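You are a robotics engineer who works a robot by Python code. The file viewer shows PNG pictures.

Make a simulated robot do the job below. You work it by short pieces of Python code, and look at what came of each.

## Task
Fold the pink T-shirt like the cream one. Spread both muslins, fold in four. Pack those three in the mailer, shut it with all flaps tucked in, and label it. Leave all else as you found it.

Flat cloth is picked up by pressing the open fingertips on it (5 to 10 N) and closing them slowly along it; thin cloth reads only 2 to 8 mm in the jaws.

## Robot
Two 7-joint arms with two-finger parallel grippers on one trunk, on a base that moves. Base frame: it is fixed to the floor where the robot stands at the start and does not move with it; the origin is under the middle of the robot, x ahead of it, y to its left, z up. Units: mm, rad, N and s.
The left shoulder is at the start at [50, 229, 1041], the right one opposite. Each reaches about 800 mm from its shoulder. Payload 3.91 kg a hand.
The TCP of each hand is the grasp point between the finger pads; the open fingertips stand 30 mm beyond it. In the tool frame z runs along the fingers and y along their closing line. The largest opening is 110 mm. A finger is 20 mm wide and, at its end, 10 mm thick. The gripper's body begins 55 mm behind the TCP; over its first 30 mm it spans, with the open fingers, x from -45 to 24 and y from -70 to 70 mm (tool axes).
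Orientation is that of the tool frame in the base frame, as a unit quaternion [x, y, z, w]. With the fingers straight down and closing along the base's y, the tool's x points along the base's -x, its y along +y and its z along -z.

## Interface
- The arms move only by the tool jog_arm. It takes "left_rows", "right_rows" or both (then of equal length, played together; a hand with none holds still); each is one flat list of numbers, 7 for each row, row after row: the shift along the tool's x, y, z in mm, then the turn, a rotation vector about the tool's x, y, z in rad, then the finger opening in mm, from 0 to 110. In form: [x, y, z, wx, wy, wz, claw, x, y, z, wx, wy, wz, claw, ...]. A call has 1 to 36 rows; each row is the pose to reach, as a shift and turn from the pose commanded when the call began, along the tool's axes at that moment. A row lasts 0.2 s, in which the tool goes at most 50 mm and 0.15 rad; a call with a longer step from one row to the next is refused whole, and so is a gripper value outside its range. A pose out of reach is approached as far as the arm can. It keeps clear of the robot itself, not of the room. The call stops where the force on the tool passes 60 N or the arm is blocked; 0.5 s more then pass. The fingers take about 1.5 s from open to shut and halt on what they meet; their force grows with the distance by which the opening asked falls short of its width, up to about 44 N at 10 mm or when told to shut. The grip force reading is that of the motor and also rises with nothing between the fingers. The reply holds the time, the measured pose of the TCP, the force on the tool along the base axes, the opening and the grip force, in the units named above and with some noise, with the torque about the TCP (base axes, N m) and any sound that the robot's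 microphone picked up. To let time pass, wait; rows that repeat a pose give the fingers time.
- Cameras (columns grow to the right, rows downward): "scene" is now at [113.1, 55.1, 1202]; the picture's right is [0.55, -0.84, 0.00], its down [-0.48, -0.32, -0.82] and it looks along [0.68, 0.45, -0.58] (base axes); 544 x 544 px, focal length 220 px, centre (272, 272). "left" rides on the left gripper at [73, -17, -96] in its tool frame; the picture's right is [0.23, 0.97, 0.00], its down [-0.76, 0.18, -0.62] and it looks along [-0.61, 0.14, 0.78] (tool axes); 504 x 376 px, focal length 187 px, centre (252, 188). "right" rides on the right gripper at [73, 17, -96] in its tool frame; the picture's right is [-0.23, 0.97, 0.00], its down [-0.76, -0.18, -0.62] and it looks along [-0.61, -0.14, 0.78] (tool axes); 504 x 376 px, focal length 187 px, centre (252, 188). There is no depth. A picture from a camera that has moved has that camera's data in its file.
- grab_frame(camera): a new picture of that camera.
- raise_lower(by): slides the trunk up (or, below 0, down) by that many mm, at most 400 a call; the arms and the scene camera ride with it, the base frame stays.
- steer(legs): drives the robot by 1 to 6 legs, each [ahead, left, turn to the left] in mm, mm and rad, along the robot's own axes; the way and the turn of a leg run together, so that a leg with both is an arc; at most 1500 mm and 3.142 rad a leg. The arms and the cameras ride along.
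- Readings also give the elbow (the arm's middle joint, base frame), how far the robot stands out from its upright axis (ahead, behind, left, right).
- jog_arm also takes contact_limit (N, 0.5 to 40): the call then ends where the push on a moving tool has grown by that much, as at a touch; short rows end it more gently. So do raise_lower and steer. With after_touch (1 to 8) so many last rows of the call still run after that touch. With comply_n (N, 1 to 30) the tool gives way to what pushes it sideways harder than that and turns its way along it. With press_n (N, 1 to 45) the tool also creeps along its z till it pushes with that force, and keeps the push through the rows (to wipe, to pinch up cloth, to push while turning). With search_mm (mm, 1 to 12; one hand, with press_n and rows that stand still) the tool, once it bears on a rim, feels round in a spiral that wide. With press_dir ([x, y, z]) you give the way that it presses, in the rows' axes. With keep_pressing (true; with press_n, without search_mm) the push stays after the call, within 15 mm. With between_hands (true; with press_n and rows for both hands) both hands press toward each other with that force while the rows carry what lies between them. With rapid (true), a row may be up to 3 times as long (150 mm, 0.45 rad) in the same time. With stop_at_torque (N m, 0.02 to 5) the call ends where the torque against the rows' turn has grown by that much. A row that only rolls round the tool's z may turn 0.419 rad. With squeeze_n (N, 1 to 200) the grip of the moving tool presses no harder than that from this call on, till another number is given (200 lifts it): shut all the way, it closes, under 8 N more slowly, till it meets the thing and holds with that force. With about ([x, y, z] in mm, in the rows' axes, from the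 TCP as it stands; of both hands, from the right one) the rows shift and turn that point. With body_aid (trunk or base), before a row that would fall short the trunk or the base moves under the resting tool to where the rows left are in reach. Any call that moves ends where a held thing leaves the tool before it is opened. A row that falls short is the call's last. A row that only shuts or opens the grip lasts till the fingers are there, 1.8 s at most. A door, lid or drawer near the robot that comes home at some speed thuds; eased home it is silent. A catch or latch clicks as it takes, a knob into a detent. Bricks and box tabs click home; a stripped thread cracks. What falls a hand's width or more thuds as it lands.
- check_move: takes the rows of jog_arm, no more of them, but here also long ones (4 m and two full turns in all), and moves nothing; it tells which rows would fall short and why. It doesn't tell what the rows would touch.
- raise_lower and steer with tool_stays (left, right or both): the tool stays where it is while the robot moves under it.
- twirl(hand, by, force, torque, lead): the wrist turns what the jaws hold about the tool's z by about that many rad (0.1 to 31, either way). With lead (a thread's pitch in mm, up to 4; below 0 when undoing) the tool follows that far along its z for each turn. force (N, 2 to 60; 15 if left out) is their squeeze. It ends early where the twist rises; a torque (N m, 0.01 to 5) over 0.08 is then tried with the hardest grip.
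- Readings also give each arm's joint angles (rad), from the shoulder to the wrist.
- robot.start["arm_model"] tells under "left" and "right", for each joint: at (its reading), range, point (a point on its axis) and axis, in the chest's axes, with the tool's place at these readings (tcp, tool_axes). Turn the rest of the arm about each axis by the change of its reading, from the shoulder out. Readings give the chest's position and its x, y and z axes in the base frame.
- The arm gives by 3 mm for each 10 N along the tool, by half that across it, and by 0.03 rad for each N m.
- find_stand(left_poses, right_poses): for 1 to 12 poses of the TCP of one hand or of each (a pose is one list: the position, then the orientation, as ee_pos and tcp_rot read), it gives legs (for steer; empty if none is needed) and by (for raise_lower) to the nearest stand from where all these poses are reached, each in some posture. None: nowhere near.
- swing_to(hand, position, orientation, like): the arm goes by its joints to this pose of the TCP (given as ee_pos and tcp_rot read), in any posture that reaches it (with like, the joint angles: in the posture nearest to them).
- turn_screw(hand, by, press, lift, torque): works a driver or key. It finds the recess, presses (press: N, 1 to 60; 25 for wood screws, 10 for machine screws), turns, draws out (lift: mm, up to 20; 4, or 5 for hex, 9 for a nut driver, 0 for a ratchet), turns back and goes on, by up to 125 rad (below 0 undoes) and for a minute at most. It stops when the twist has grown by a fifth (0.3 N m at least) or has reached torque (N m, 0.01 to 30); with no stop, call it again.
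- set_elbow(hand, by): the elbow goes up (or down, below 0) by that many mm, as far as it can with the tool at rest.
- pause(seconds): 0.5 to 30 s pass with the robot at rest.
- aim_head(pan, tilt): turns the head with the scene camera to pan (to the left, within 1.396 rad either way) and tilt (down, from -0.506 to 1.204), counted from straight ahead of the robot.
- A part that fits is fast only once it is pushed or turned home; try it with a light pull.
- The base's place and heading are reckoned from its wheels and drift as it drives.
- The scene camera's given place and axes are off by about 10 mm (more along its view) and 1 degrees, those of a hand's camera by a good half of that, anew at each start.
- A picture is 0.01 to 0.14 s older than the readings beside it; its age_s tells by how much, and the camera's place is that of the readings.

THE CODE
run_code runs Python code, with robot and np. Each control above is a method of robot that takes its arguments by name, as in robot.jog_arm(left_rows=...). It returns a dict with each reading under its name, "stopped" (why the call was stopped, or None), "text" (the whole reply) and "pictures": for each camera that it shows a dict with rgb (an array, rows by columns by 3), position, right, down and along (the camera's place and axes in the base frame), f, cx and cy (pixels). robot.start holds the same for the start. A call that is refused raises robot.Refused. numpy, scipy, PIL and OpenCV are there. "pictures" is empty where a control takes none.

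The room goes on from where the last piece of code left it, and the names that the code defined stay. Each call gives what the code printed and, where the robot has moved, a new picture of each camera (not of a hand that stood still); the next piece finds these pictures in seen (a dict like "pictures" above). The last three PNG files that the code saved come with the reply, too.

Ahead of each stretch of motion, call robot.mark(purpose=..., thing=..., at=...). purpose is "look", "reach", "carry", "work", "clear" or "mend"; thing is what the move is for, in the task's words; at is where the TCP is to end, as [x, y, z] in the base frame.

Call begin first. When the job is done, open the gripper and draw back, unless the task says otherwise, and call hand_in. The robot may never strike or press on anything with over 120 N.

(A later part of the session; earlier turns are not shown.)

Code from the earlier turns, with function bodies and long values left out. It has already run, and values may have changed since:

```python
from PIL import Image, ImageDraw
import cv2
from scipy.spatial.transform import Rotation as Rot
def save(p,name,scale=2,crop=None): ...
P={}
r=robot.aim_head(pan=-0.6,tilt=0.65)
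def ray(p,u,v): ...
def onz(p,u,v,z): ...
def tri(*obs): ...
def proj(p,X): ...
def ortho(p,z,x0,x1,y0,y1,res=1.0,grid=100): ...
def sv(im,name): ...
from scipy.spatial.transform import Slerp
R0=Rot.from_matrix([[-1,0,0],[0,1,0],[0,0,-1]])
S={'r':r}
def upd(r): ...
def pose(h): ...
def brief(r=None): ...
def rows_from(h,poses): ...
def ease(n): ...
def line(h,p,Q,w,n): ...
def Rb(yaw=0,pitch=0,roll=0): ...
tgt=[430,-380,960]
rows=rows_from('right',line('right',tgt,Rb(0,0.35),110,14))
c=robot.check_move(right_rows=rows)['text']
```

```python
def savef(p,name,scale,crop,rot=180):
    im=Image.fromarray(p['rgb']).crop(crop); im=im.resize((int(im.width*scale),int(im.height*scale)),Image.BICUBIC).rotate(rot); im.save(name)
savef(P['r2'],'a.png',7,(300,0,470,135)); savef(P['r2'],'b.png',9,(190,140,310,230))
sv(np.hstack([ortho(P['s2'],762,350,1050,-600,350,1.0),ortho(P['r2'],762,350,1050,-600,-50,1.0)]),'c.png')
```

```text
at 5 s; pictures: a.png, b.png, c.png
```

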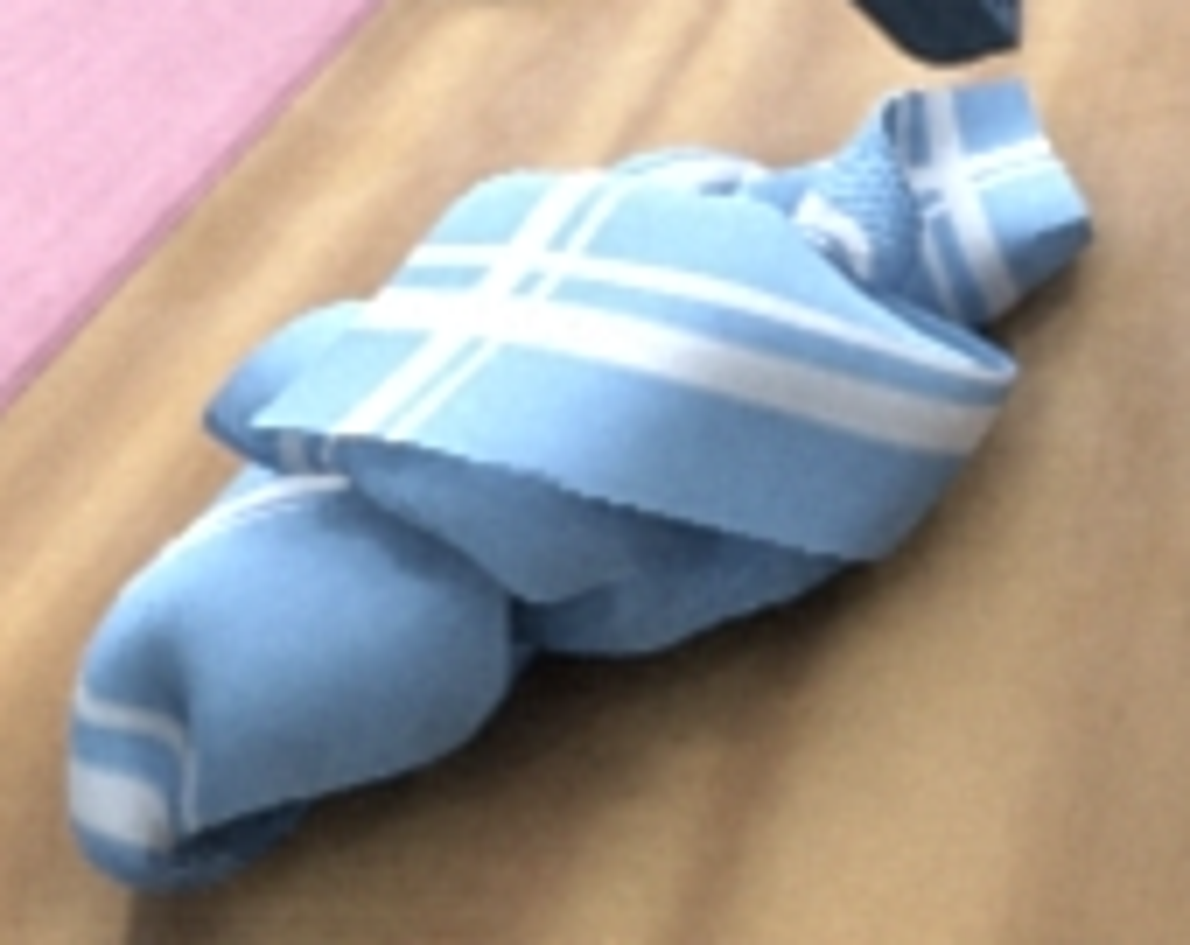

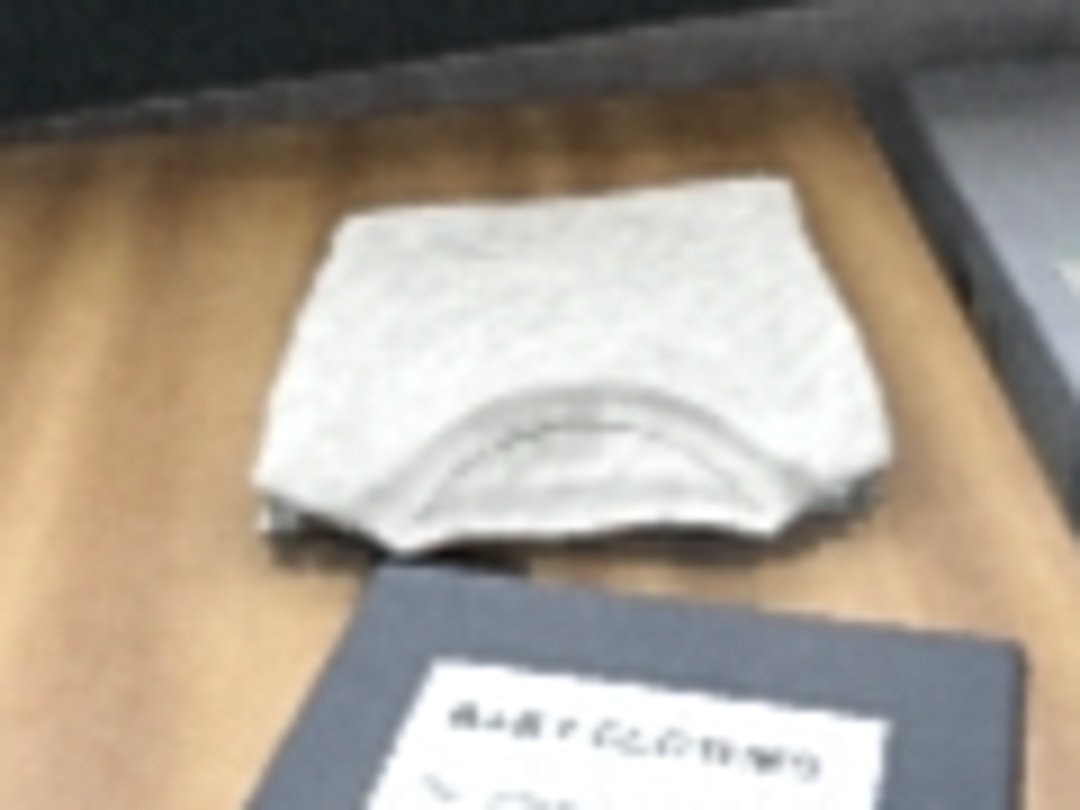

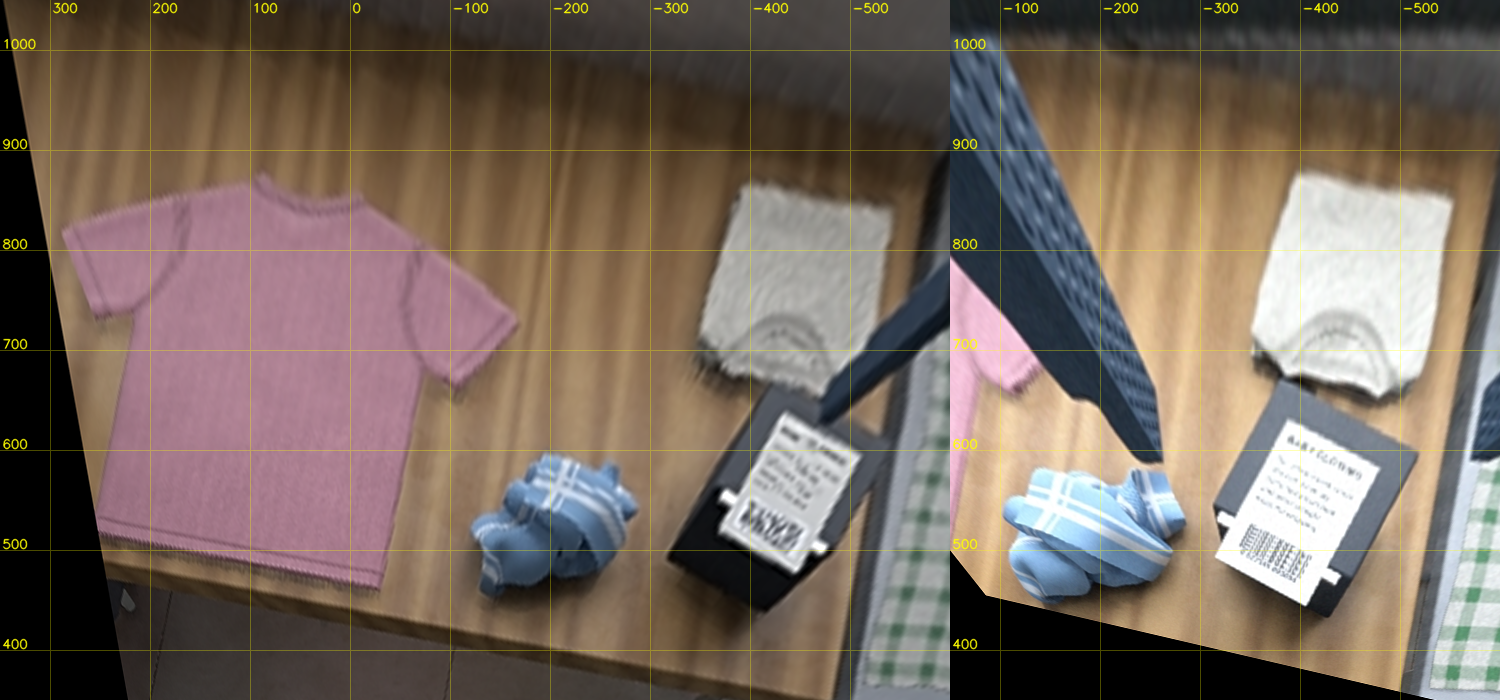

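```python
TH=-0.172; ZT=762.
def setT(th,d):
    global TH,nT,tT,OT,MT
    TH=th; nT=np.array([np.cos(th),np.sin(th),0]); tT=np.array([-np.sin(th),np.cos(th),0]); OT=d*nT; MT=np.stack([nT,tT,[0,0,1]],1)
setT(-0.172,427)
def B(p): return OT+np.asarray(p,float)@MT.T
def T(p): return (np.asarray(p,float)-OT)@MT
def onv(p,u,v,vv):
    o,d=ray(p,u,v); o=T(o); d=d@MT; return o+d*(vv-o[1])/d[1]
def onu(p,u,v,uu):
    o,d=ray(p,u,v); o=T(o); d=d@MT; return o+d*(uu-o[0])/d[0]
def tz(p,u,v,z=None): return T(onz(p,u,v,ZT if z is None else z))
s0=P['s0']
for nme,px in dict(nr=(266.7,285.8),nl=(219.7,256.7),fr=(306.7,261.7)).items(): print(nme,tz(s0,*px).round())
for nme,px in dict(nrt=(266.2,259.7),hinge=(307.5,237.5),lidr=(311,174),top=(312.5,147)).items(): print(nme,onv(s0,*px,461).round())
print('edge',[tz(P['s2'],*px).round() for px in [(2,426),(150,374),(348,303)]])
def orthoT(p,z,u0,u1,v0,v1,res=1.0,grid=50):
    us=np.arange(u1,u0,-res); vs=np.arange(v1,v0,-res)
    U,V=np.meshgrid(us,vs,indexing='ij')
    W=B(np.stack([U,V,np.full_like(U,z,dtype=float)],-1))
    uv=proj(p,W); d=(W-np.array(p['position']))@np.array(p['along'])
    uv[d<=1]=-10
    im=np.ascontiguousarray(cv2.remap(p['rgb'],uv[...,0].astype(np.float32)-.5,uv[...,1].astype(np.float32)-.5,cv2.INTER_CUBIC))
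    if grid:
        ov=im.copy()
        gu=np.arange(np.ceil(u0/grid)*grid,u1,grid); gv=np.arange(np.ceil(v0/grid)*grid,v1,grid)
        for x in gu:
            r=int(round((u1-x)/res)); cv2.line(ov,(0,r),(im.shape[1],r),(255,255,0),1)
        for y in gv:
            c=int(round((v1-y)/res)); cv2.line(ov,(c,0),(c,im.shape[0]),(255,255,0),1)
        im=cv2.addWeighted(im,.75,ov,.25,0)
        for x in gu: cv2.putText(im,str(int(x)),(2,int((u1-x)/res)-2),0,.42,(255,255,0),1,cv2.LINE_AA)
        for y in gv: cv2.putText(im,str(int(y)),(int((v1-y)/res)+2,12),0,.42,(255,255,0),1,cv2.LINE_AA)
    return im
sv(orthoT(P['s2'],ZT,-50,650,-480,480,0.8),'a.png')
```

```text
nr [ 62. 460. 762.]
nl [ 66. 716. 762.]
fr [265. 452. 762.]
nrt [ 62. 461. 859.]
hinge [268. 461. 857.]
lidr [ 252.  461. 1065.]
top [ 247.  461. 1134.]
edge [array([ 10., 324., 762.]), array([  5.,  93., 762.]), array([  -2., -406.,  762.])]
at 5 s; pictures: a.png
```

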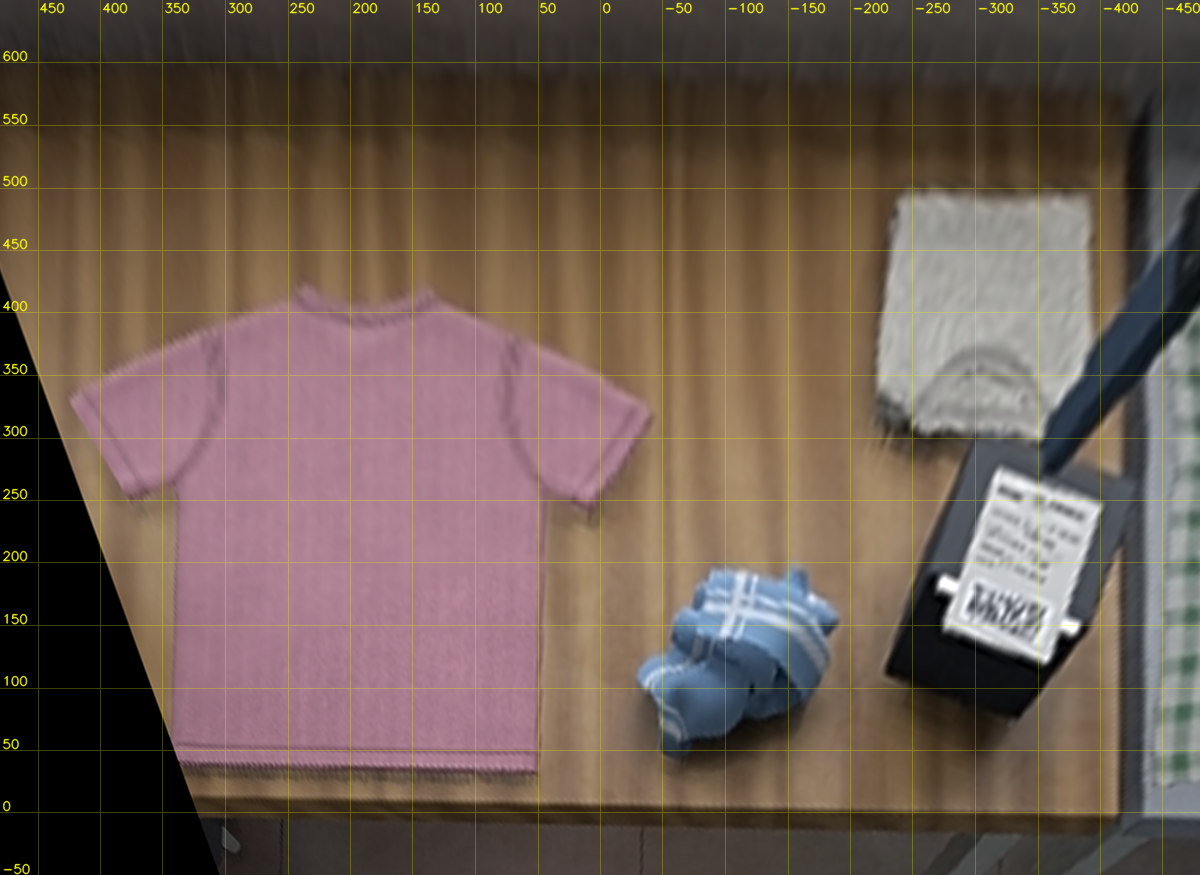

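```python
setT(-0.186,431)
def leg_to(u,v,dth=0):
    x,y,th=S['r']['robot x, y, heading']
    g=B([u,v,0])[:2]-np.array([x,y]); a=TH+dth-th
    c,s_=np.cos(th),np.sin(th); d=np.array([c*g[0]+s_*g[1],-s_*g[0]+c*g[1]])
    if abs(a)>1e-4:
        V=np.array([[np.sin(a),-(1-np.cos(a))],[1-np.cos(a),np.sin(a)]])/a; d=np.linalg.solve(V,d)
    return [float(d[0]),float(d[1]),float(a)]
def RT(yaw=0,pitch=0,roll=0): return Rb(TH+yaw,pitch,roll)
def briefT(r=None):
    r=r or S['r']; x,y,th=r['robot x, y, heading']
    print('t',r['time'],'stopped:',r['stopped'],'| base',T([x,y,0])[:2].round(),round(th-TH,3),'chest z',r['chest position'][2])
    for h in('left','right'):
        Q=Rot.from_euler('z',-TH)*Rot.from_quat(r[h+'_tcp_rot'])*R0.inv(); e=Q.as_euler('ZYX')*[1,-1,1]
        print(' ',h,T(r[h+'_ee_pos']).round(1),'ypr',e.round(3),'F',(np.array(r[h+'_ft_force'])@MT).round(1),'w',r[h+'_gripper_width'],'g',r[h+'_grip_force'],'elb',T(r[h+'_elbow']).round(),'q',np.round(r[h+'_joint angles'],2))
    known=('time','left_','right_','trunk travel','robot x','stands out','chest ','head pan')
    for l in r['text'].split('\n'):
        if not l.startswith(known) and 'joints allow' not in l: print('  >>',l)
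def snap(c,name=None):
    p=robot.grab_frame(camera=c)['pictures'][c]
    if name: P[name]=p
    return p
lg=leg_to(-222,175); print(lg)
robot.mark(purpose='reach',thing='pink T-shirt',at=list(B([210,-205,960])))
upd(robot.steer(legs=[lg])); briefT()
upd(robot.aim_head(pan=0,tilt=0.85))
save(snap('scene','s3'),'a.png',2); savef(snap('left','l3'),'b.png',2.5,(0,0,504,376)); savef(snap('right','r3'),'c.png',2.5,(0,0,504,376))
```

```text
[227.24188209207026, 153.38686471209732, -0.186]
t 7.0 stopped: None | base [-218.  168.] -0.008 chest z 1039.8
  left [151.2 620.8 943. ] ypr [-0.004 -0.007 -0.007] F [ 0.  -0.1 -0.1] w 110.0 g 0.0 elb [-128.  704. 1064.] q [ 2.33  1.48 -2.08  1.83  1.71 -1.8   0.35]
  right [ 207.6 -214.   960.3] ypr [-0.     0.35  -0.006] F [-0.4  0.2 -0.3] w 110.0 g 0.1 elb [-101. -363. 1048.] q [ 1.61  1.4  -1.28  2.    1.51 -1.58  0.59]
at 8 s; pictures: scene, right, left, a.png, b.png, c.png
```

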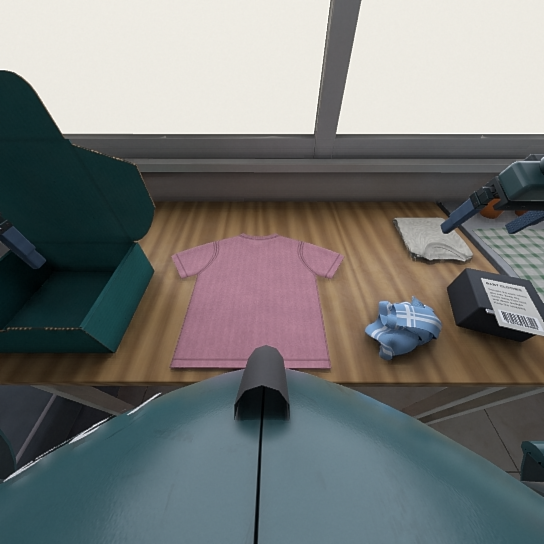

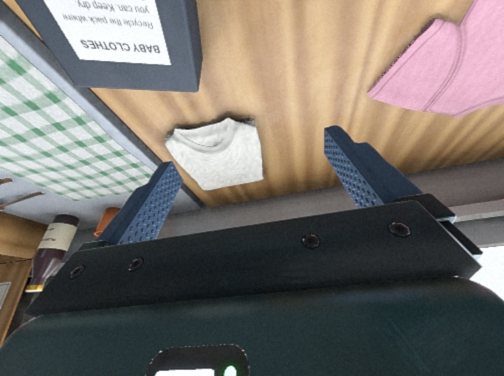

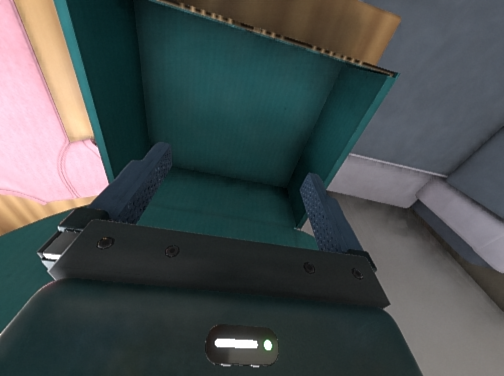

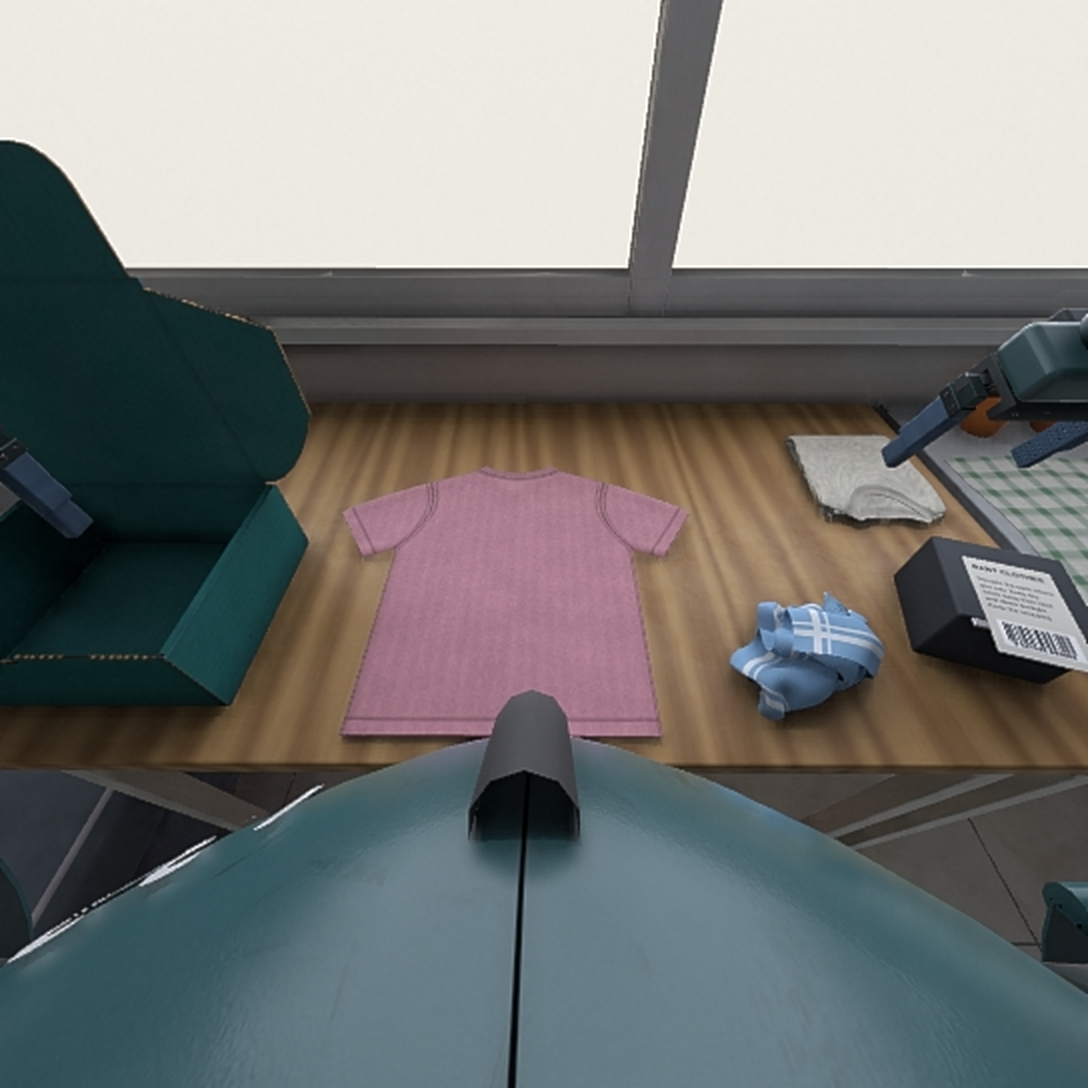

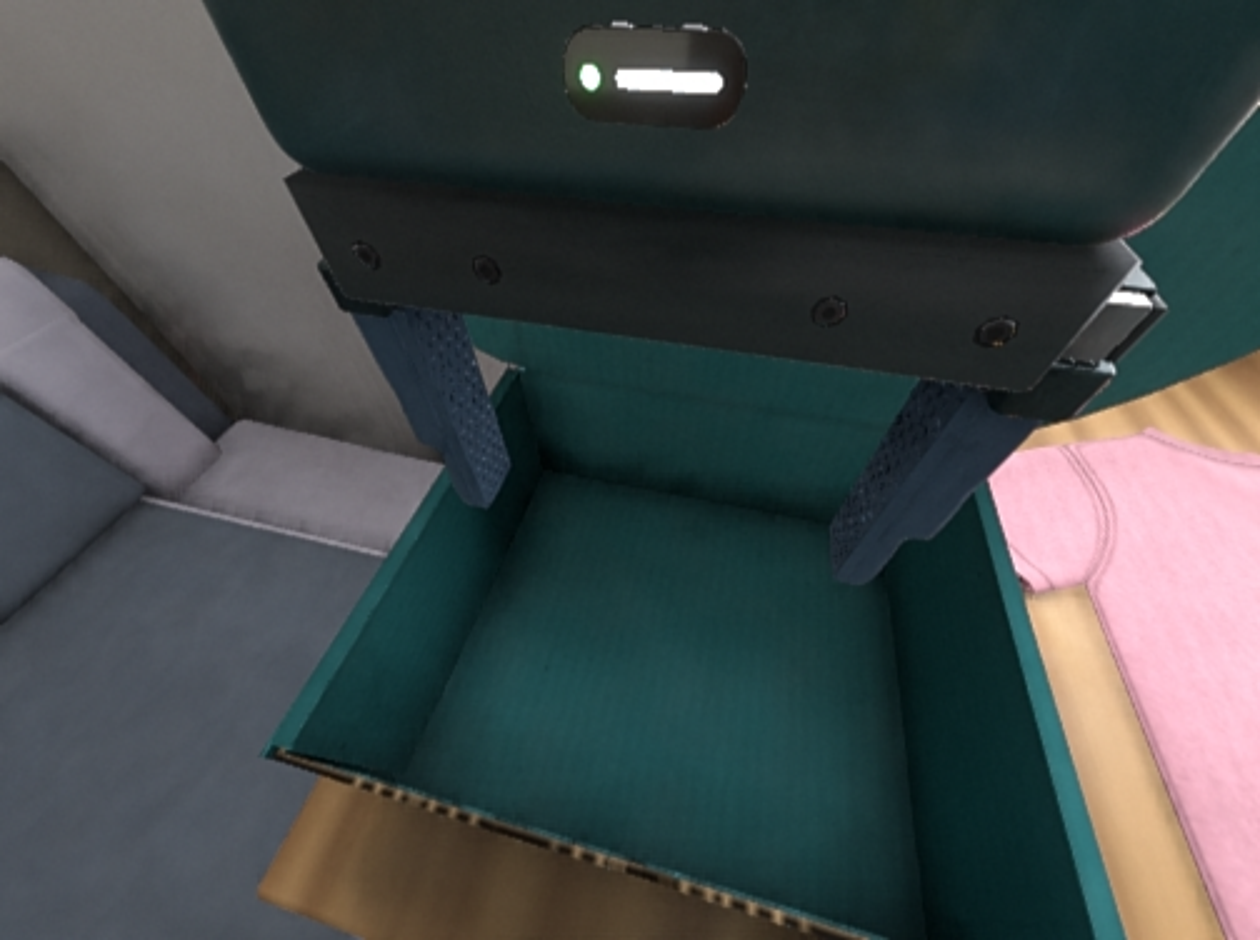

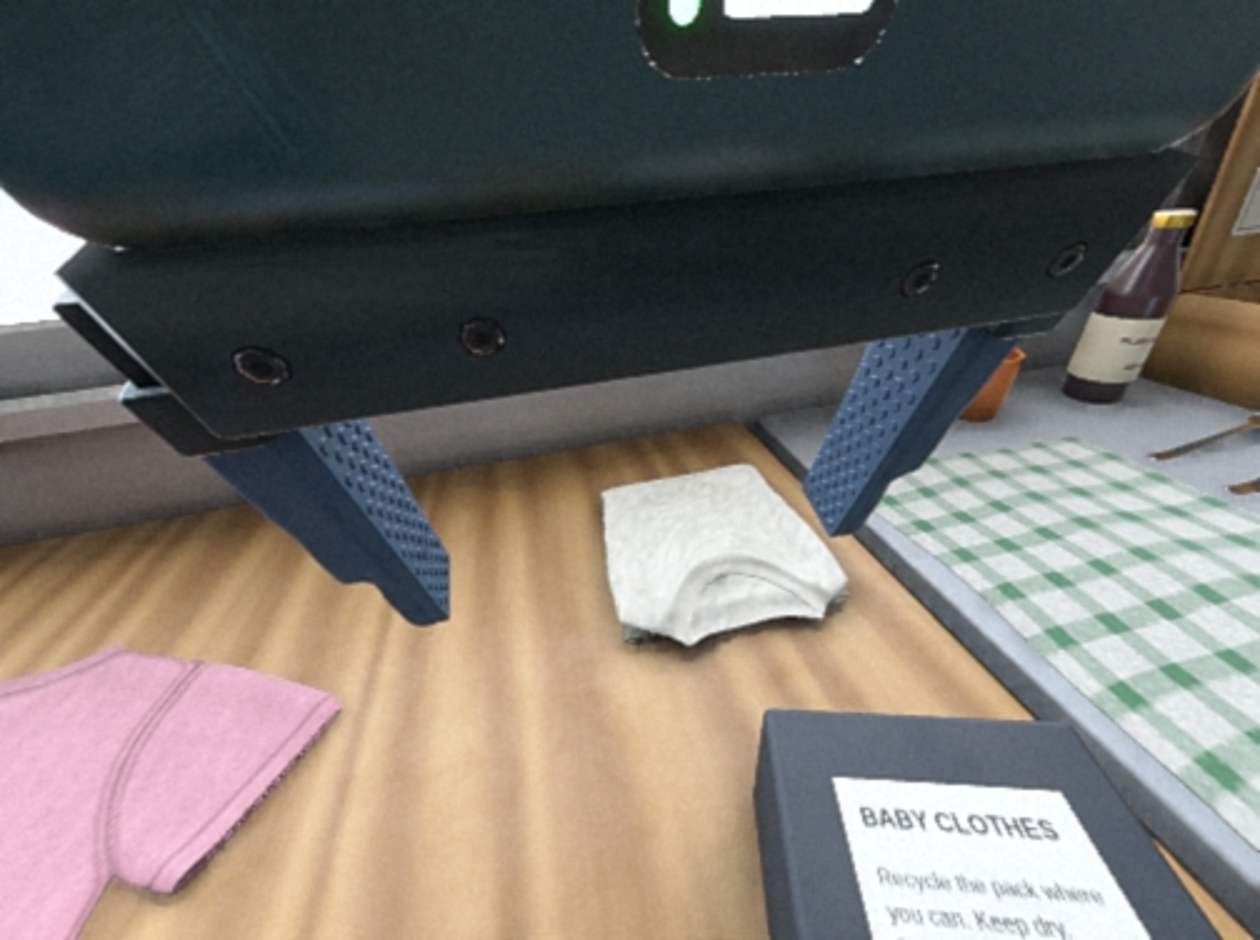

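```python
sv(orthoT(P['s3'],ZT,-50,620,-450,560,0.8),'a.png')
sv(orthoT(P['r3'],ZT,150,620,-450,250,0.6),'b.png')
sv(orthoT(P['l3'],ZT,-50,450,150,800,0.7),'c.png')
print({k:v for k,v in P['s3'].items() if k!='rgb'})
```

```text
{'position': array([ 353.6,  104.4, 1178.6]), 'right': array([-0.191 , -0.9816,  0.    ]), 'down': array([-0.738 ,  0.1436, -0.6594]), 'along': array([ 0.6472, -0.1259, -0.7518]), 'f': 220.4, 'cx': 272.0, 'cy': 272.0, 'age_s': 0.102}
at 8 s; pictures: a.png, b.png, c.png
```

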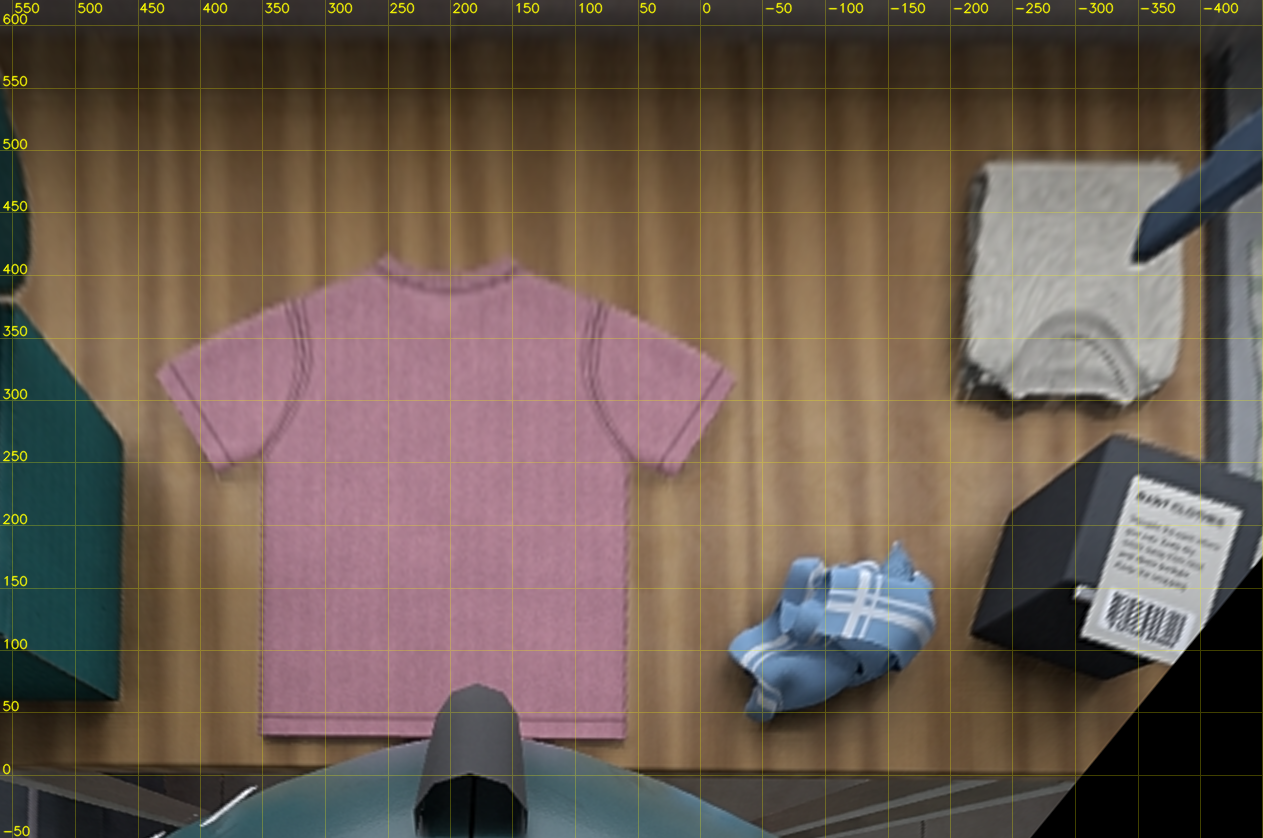

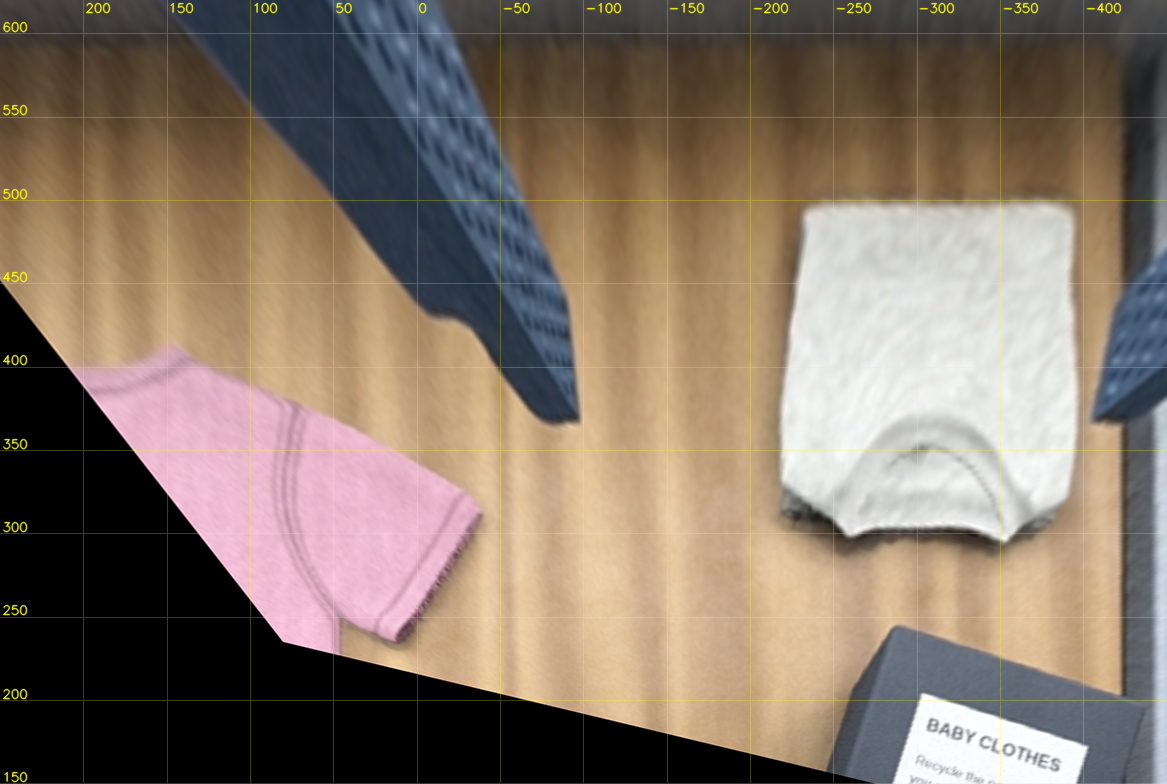

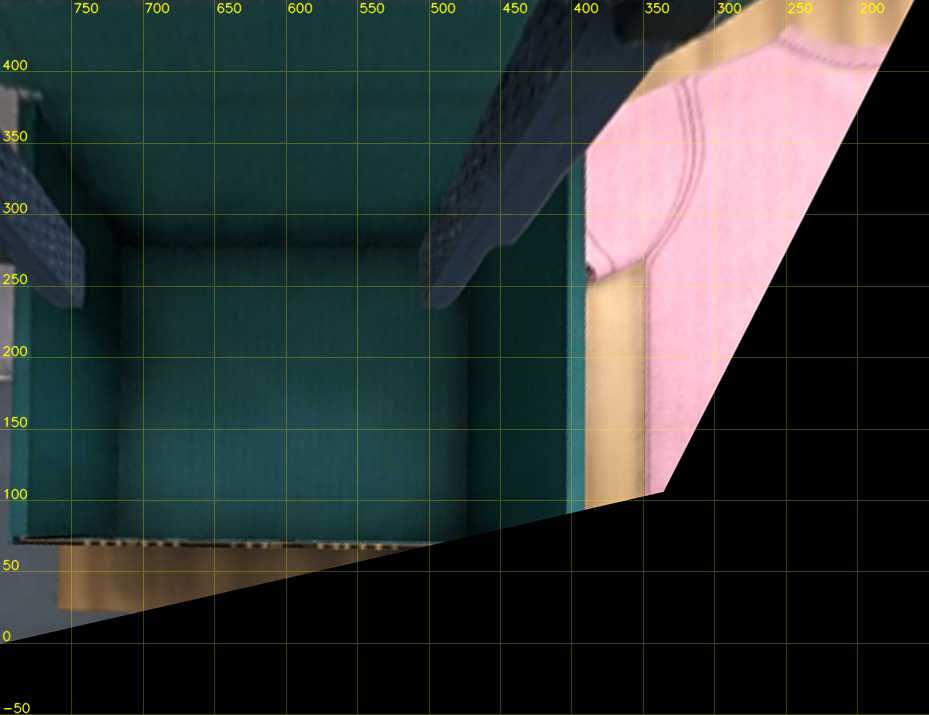

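```python
def tipcorners(h,r=None,w=None):
    r=r or S['r']; p=np.array(r[h+'_ee_pos']);Q=Rot.from_quat(r[h+'_tcp_rot']); w=r[h+'_gripper_width'] if w is None else w
    L=[[x,s*(w/2+d),30] for s in(-1,1) for d in (0,10) for x in(-10,10)]
    return p+Q.apply(L),L
def zoom(p,cx,cy,hw,sc,pts=None,hh=None,grid=5):
    hh=hh or hw
    x0,y0=int(cx-hw),int(cy-hh)
    im=Image.fromarray(p['rgb']).crop((x0,y0,x0+2*hw,y0+2*hh)).resize((2*hw*sc,2*hh*sc),Image.BICUBIC)
    d=ImageDraw.Draw(im)
    if grid:
        for x in range(x0,x0+2*hw):
            if x%grid==0:
                d.line([((x-x0)*sc,0),((x-x0)*sc,6)],fill=(255,255,0))
                if x%(2*grid)==0: d.text(((x-x0)*sc+2,6),str(x),fill=(255,255,0))
        for y in range(y0,y0+2*hh):
            if y%grid==0:
                d.line([(0,(y-y0)*sc),(6,(y-y0)*sc)],fill=(255,255,0))
                if y%(2*grid)==0: d.text((8,(y-y0)*sc-4),str(y),fill=(255,255,0))
    if pts is not None:
        for u,v in pts:
            a,b=(u-x0)*sc,(v-y0)*sc; d.ellipse([a-2.5,b-2.5,a+2.5,b+2.5],fill=(255,0,0))
    return np.array(im)
ims=[]
for h,k in(('right','r3'),('left','l3')):
    W,L=tipcorners(h); uv=proj(P[k],W); print(h,[(l,u.round(1).tolist()) for l,u in zip(L,uv)])
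    ims.append(np.hstack([zoom(P[k],*uv[:4].mean(0),25,12,uv),zoom(P[k],*uv[4:].mean(0),25,12,uv)]))
sv(np.vstack(ims),'a.png')
W,L=tipcorners('right'); uvr=proj(P['s3'],W); W,L=tipcorners('left'); uvl=proj(P['s3'],W)
sv(np.hstack([zoom(P['s3'],*uvr[:4].mean(0),20,12,uvr),zoom(P['s3'],*uvr[4:].mean(0),20,12,uvr),zoom(P['s3'],*uvl[:4].mean(0),20,12,uvl)]),'b.png')
print(uvr.round(1),uvl.round(1))
```

```text
right [([-10, -55.0, 30], [192.3, 185.3]), ([10, -55.0, 30], [181.6, 165.7]), ([-10, -65.0, 30], [181.5, 187.4]), ([10, -65.0, 30], [170.0, 168.2]), ([-10, 55.0, 30], [325.1, 159.4]), ([10, 55.0, 30], [325.4, 135.2]), ([-10, 65.0, 30], [338.6, 156.8]), ([10, 65.0, 30], [340.2, 132.0])]
left [([-10, -55.0, 30], [179.7, 159.0]), ([10, -55.0, 30], [179.5, 134.7]), ([-10, -65.0, 30], [166.1, 156.4]), ([10, -65.0, 30], [164.7, 131.5]), ([-10, 55.0, 30], [312.5, 184.9]), ([10, 55.0, 30], [323.3, 165.3]), ([-10, 65.0, 30], [323.3, 187.0]), ([10, 65.0, 30], [334.9, 167.8])]
[[510.  222.4]
 [514.5 231.8]
 [515.5 222.3]
 [520.  231.8]
 [449.7 222.8]
 [453.  232.3]
 [444.2 222.8]
 [447.4 232.3]] [[ 35.4 259.2]
 [ 26.7 267.9]
 [ 41.3 259.1]
 [ 32.8 267.8]
 [-29.3 259.6]
 [-40.4 268.3]
 [-35.2 259.6]
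 [-46.5 268.3]]
at 8 s; pictures: a.png, b.png
```

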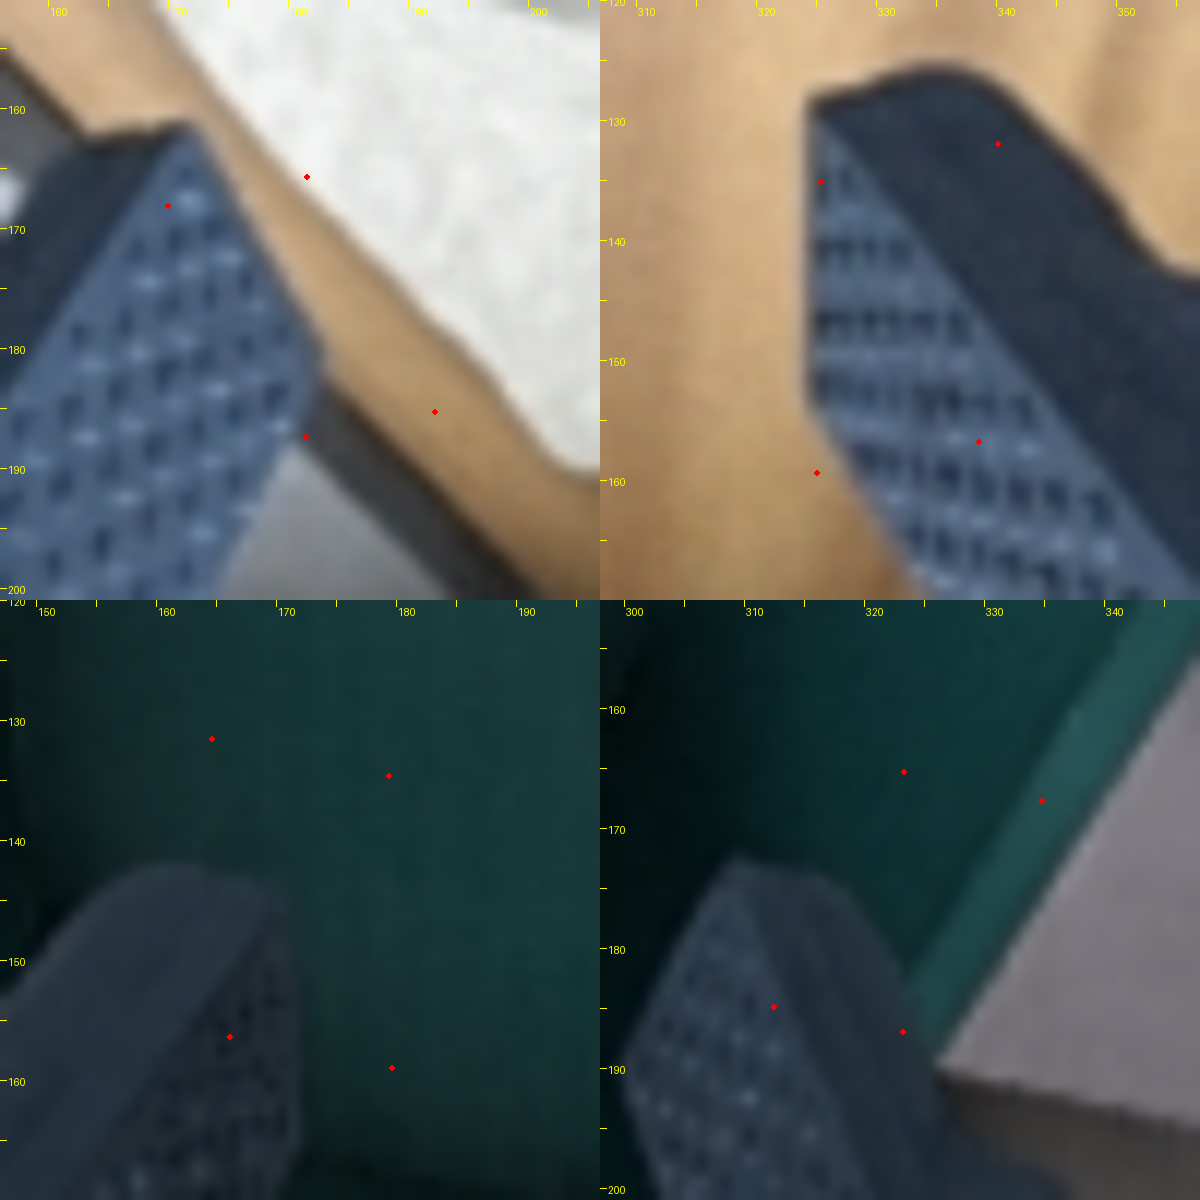

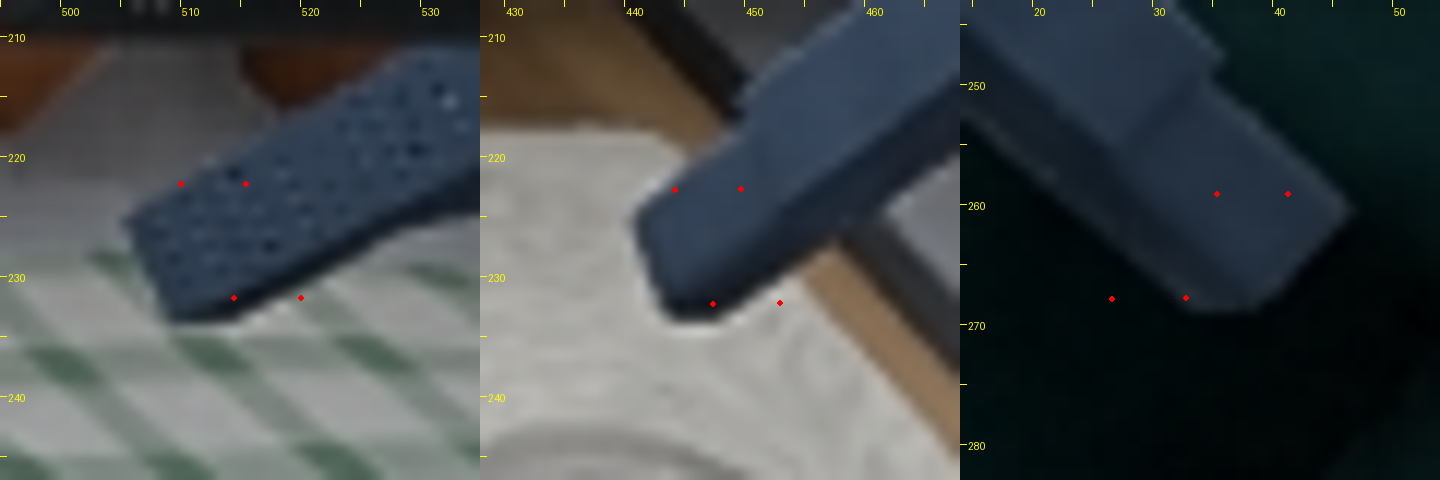

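```python
from scipy.optimize import least_squares
CAL={'scene':np.zeros(6),'left':np.zeros(6),'right':np.zeros(6)}
def corr(p,d):
    M=np.stack([p['right'],p['down'],p['along']],1).astype(float)
    M2=M@Rot.from_rotvec(d[3:]).as_matrix()
    q=dict(p); q['position']=np.array(p['position'])+M@d[:3]; q['right'],q['down'],q['along']=M2.T
    return q
def o2px(k,c,r,u1,v1,res,z=762.,th=-0.186,d=431):
    n=np.array([np.cos(th),np.sin(th),0]);t=np.array([-np.sin(th),np.cos(th),0])
    return proj(P[k],n*(d+u1-res*r)+t*(v1-res*c)+[0,0,z])
OBS=[] # (pic, feature, px)
for f,cr in dict(ru=(737,381),rl=(678,474),ra=(627,463),rn=(511,255),ln=(388,254),la=(264,458),ll=(220,471),lu=(157,375),lh=(262,736),rh=(626,738)).items(): OBS.append(('s3',f,o2px('s3',*cr,620,560,.8)))
for f,cr in dict(ru=(483,514),rl=(400,643),ra=(341,618),rn=(175,343)).items(): OBS.append(('r3',f,o2px('r3',*cr,620,250,.6)))
for f,cr in dict(la=(647,260),ln=(791,27),ll=(592,281)).items(): OBS.append(('l3',f,o2px('l3',*cr,450,800,.7)))
for f,cr in dict(ru=(652,414),rl=(590,503),ra=(546,492),rn=(426,287),ln=(303,285),la=(178,487),ll=(132,497),lu=(70,401),rh=(537,772),lh=(178,763)).items(): OBS.append(('s2',f,o2px('s2',*cr,650,480,.8,th=-0.172,d=427)))
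OBS.append(('r0','rh',np.array([232.3,199])))
def toolpt(h,l,r=None):
    r=r or S['r']; return np.array(r[h+'_ee_pos'])+Rot.from_quat(r[h+'_tcp_rot']).apply(l)
FIX=[] # (pic, world pt, px, sigma)
for l,px in [((10,-55,30),(171.7,161)),((-10,-55,30),(183.2,180.7)),((10,55,30),(324,128.3)),((-10,55,30),(324,154.3))]: FIX.append(('r3',toolpt('right',l),px,.6))
for l,px in [((10,-55,30),(171,143.8)),((-10,-55,30),(172,166.5)),((10,55,30),(309.3,172.2)),((-10,55,30),(299.5,190.5))]: FIX.append(('l3',toolpt('left',l),px,.8))
for l,px in [((-10,-55,30),(505.2,225.2)),((10,-55,30),(509.3,233.8)),((-10,65,30),(440.7,225.2)),((10,65,30),(443.3,233.8))]: FIX.append(('s3',toolpt('right',l),px,3))
for l,px in [((-10,-65,30),(46.8,260.5)),((10,-65,30),(38.5,268.8)),((10,-55,30),(33,268.8))]: FIX.append(('s3',toolpt('left',l),px,3))
cam=lambda k:{'s':'scene','l':'left','r':'right'}[k[0]]
OLD={'s0','s1','s2','r0','r2','l0'}
def bundle(zprior=(764,20)):
    fs=sorted({o[1] for o in OBS}); pics=sorted({o[0] for o in OBS if o[0][0]!='s'})
    f0={}
    for k,f,px in OBS: f0[f]=onz(P[k],*px,764)[:2]
    x0=np.r_[np.zeros(18),764,np.zeros(3),np.concatenate([f0[f] for f in fs]),np.zeros(3*len(pics))]
    def res(x):
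        D=dict(scene=x[:6],left=x[6:12],right=x[12:18]); z=x[18]; dr=x[19:22]; F=dict(zip(fs,x[22:22+2*len(fs)].reshape(-1,2))); A=dict(zip(pics,x[22+2*len(fs):].reshape(-1,3)))
        out=[x[:6]/[6,6,12,.012,.012,.012],x[6:12]/[4,4,6,.008,.008,.008],x[12:18]/[4,4,6,.008,.008,.008],[(z-zprior[0])/zprior[1]],dr/[5,5,.008],x[22+2*len(fs):]/2.5]
        for k,f,px in OBS:
            X=np.r_[F[f],z]
            if k in OLD: X=Rot.from_euler('z',dr[2]).apply(X)+[dr[0],dr[1],0]
            if k in A: X=X+A[k]
            out.append((proj(corr(P[k],D[cam(k)]),X)-px)/.7)
        for k,X,px,sg in FIX: out.append((proj(corr(P[k],D[cam(k)]),X)-px)/sg)
        return np.concatenate(out)
    o=least_squares(res,x0,x_scale='jac'); x=o.x
    CAL.update(scene=x[:6],left=x[6:12],right=x[12:18])
    print('cost',o.cost,'z',x[18],'drift',x[19:22].round(3)); [print(c,v.round(3)) for c,v in CAL.items()]
    F={f:T(np.r_[q,x[18]]).round(1) for f,q in zip(fs,x[22:22+2*len(fs)].reshape(-1,2))}; print(F); print(dict(zip(pics,x[22+2*len(fs):].reshape(-1,3).round(1))))
    return F
F=bundle()
def C(k): return corr(P[k],CAL[cam(k)])
```

```text
cost 19.798436079179517 z 758.3252313648385 drift [3.202 0.94  0.007]
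scene [ 3.616e+00 -2.374e+00 -8.371e+00 -1.000e-03 -5.000e-03 -1.000e-03]
left [ 7.677e+00 -4.469e+00 -6.871e+00  2.000e-03  7.000e-03  1.000e-03]
right [ 3.825e+00  2.424e+00  8.143e+00 -2.000e-03  3.000e-03 -4.000e-03]
{'la': array([259.6, 353.2, 758.3]), 'lh': array([ 30.9, 351.7, 758.3]), 'll': array([247.2, 390.1, 758.3]), 'ln': array([425.1, 252.1, 758.3]), 'lu': array([326.9, 442.2, 758.3]), 'ra': array([258.6,  51.1, 758.3]), 'rh': array([ 28.5,  55.3, 758.3]), 'rl': array([243.8,  14.7, 758.3]), 'rn': array([424.3, 151.4, 758.3]), 'ru': array([322. , -35. , 758.3])}
{'l3': array([-0.1, -0.3,  0.5]), 'r0': array([ 0.1,  0.5, -0.1]), 'r3': array([-0.1, -0.8, -0.9])}
at 8 s; pictures: none, as the robot has not moved
```

```python
np.set_printoptions(suppress=True,linewidth=170)
ZT=756.
for nme,a,b in [('flap top outer',(335,193.3),(135.5,163.8)),('flap low',(331,221),(155.5,205)),('lid top right',(311,176),(68,140)),('hinge',(307.5,237.5),(136,241.5)),('front right top',(266.2,259.7),(81.5,328)),('front right bot',(266.7,285.8),(114,352))]:
    X,e=tri((C('s0'),*a),(C('s3'),*b)); print(nme,T(X).round(),e)
AM=robot.start['arm_model']
def fk(h,q,full=False):
    m=AM[h]; Rm=np.eye(3); t=np.zeros(3); pts=[]; axs=[]
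    for i in range(7):
        a=np.array(m['axis'][i]); a=a/np.linalg.norm(a); p=np.array(m['point'][i])
        pts.append(Rm@p+t); axs.append(Rm@a)
        Ri=Rot.from_rotvec(a*(q[i]-m['at'][i])).as_matrix()
        t=t+Rm@(p-Ri@p); Rm=Rm@Ri
    p=Rm@np.array(m['tcp'])+t; Q=Rm@np.array(m['tool_axes']).T
    return (p,Q,np.array(pts),np.array(axs)) if full else (p,Q)
def chest(r=None):
    r=r or S['r']; return np.array(r['chest position'],float),np.array(r['chest axes'],float).T
def ik(h,p,Q,q0,ch=None,iters=60):
    c,A=ch or chest(); pl=A.T@(np.asarray(p)-c); Ql=A.T@Q.as_matrix(); q=np.array(q0,float); rg=np.array(AM[h]['range']); lo,hi=rg[:,0]+.1,rg[:,1]-.1
    for it in range(iters):
        pp,QQ,pts,axs=fk(h,q,True)
        e=np.r_[(pl-pp)/300,Rot.from_matrix(Ql@QQ.T).as_rotvec()]
        if np.linalg.norm(e)<1e-3: break
        J=np.vstack([np.cross(axs,pp-pts).T/300,axs.T])
        free=np.ones(7,bool)
        for _ in range(3):
            Jf=J*free; dq=Jf.T@np.linalg.solve(Jf@Jf.T+2e-3*np.eye(6),e)
            bad=((q>=hi)&(dq>0))|((q<=lo)&(dq<0))
            if not (bad&free).any(): break
            free&=~bad
        q=np.clip(q+np.clip(dq,-.25,.25),lo,hi)
    pp,QQ,pts,axs=fk(h,q,True)
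    return q,np.linalg.norm(pl-pp),np.linalg.norm(Rot.from_matrix(Ql@QQ.T).as_rotvec()),T(pts@A.T+c)
for h in('left','right'):
    c,A=chest(); p,Q=fk(h,S['r'][h+'_joint angles']); print(h,(A@p+c).round(1),S['r'][h+'_ee_pos'])
sv(np.hstack([orthoT(C('s3'),ZT+18,250,550,-450,-150,0.5),orthoT(C('r3'),ZT+18,250,550,-450,-150,0.5)]),'a.png')
```

```text
flap top outer [ 341.  435. 1001.] [1.6, 1.6]
flap low [357. 442. 899.] [1.7, 1.7]
lid top right [ 357.  549. 1037.] [1.2, 1.2]
hinge [304. 499. 832.] [2.4, 2.4]
front right top [ 66. 482. 850.] [0.3, 0.3]
front right bot [ 65. 482. 748.] [0.9, 0.9]
left [688.1 503.  943.1] [687.8, 502.8, 942.6]
right [ 588.4 -327.9  960.1] [588.9, -328.0, 960.3]
at 8 s; pictures: a.png
```

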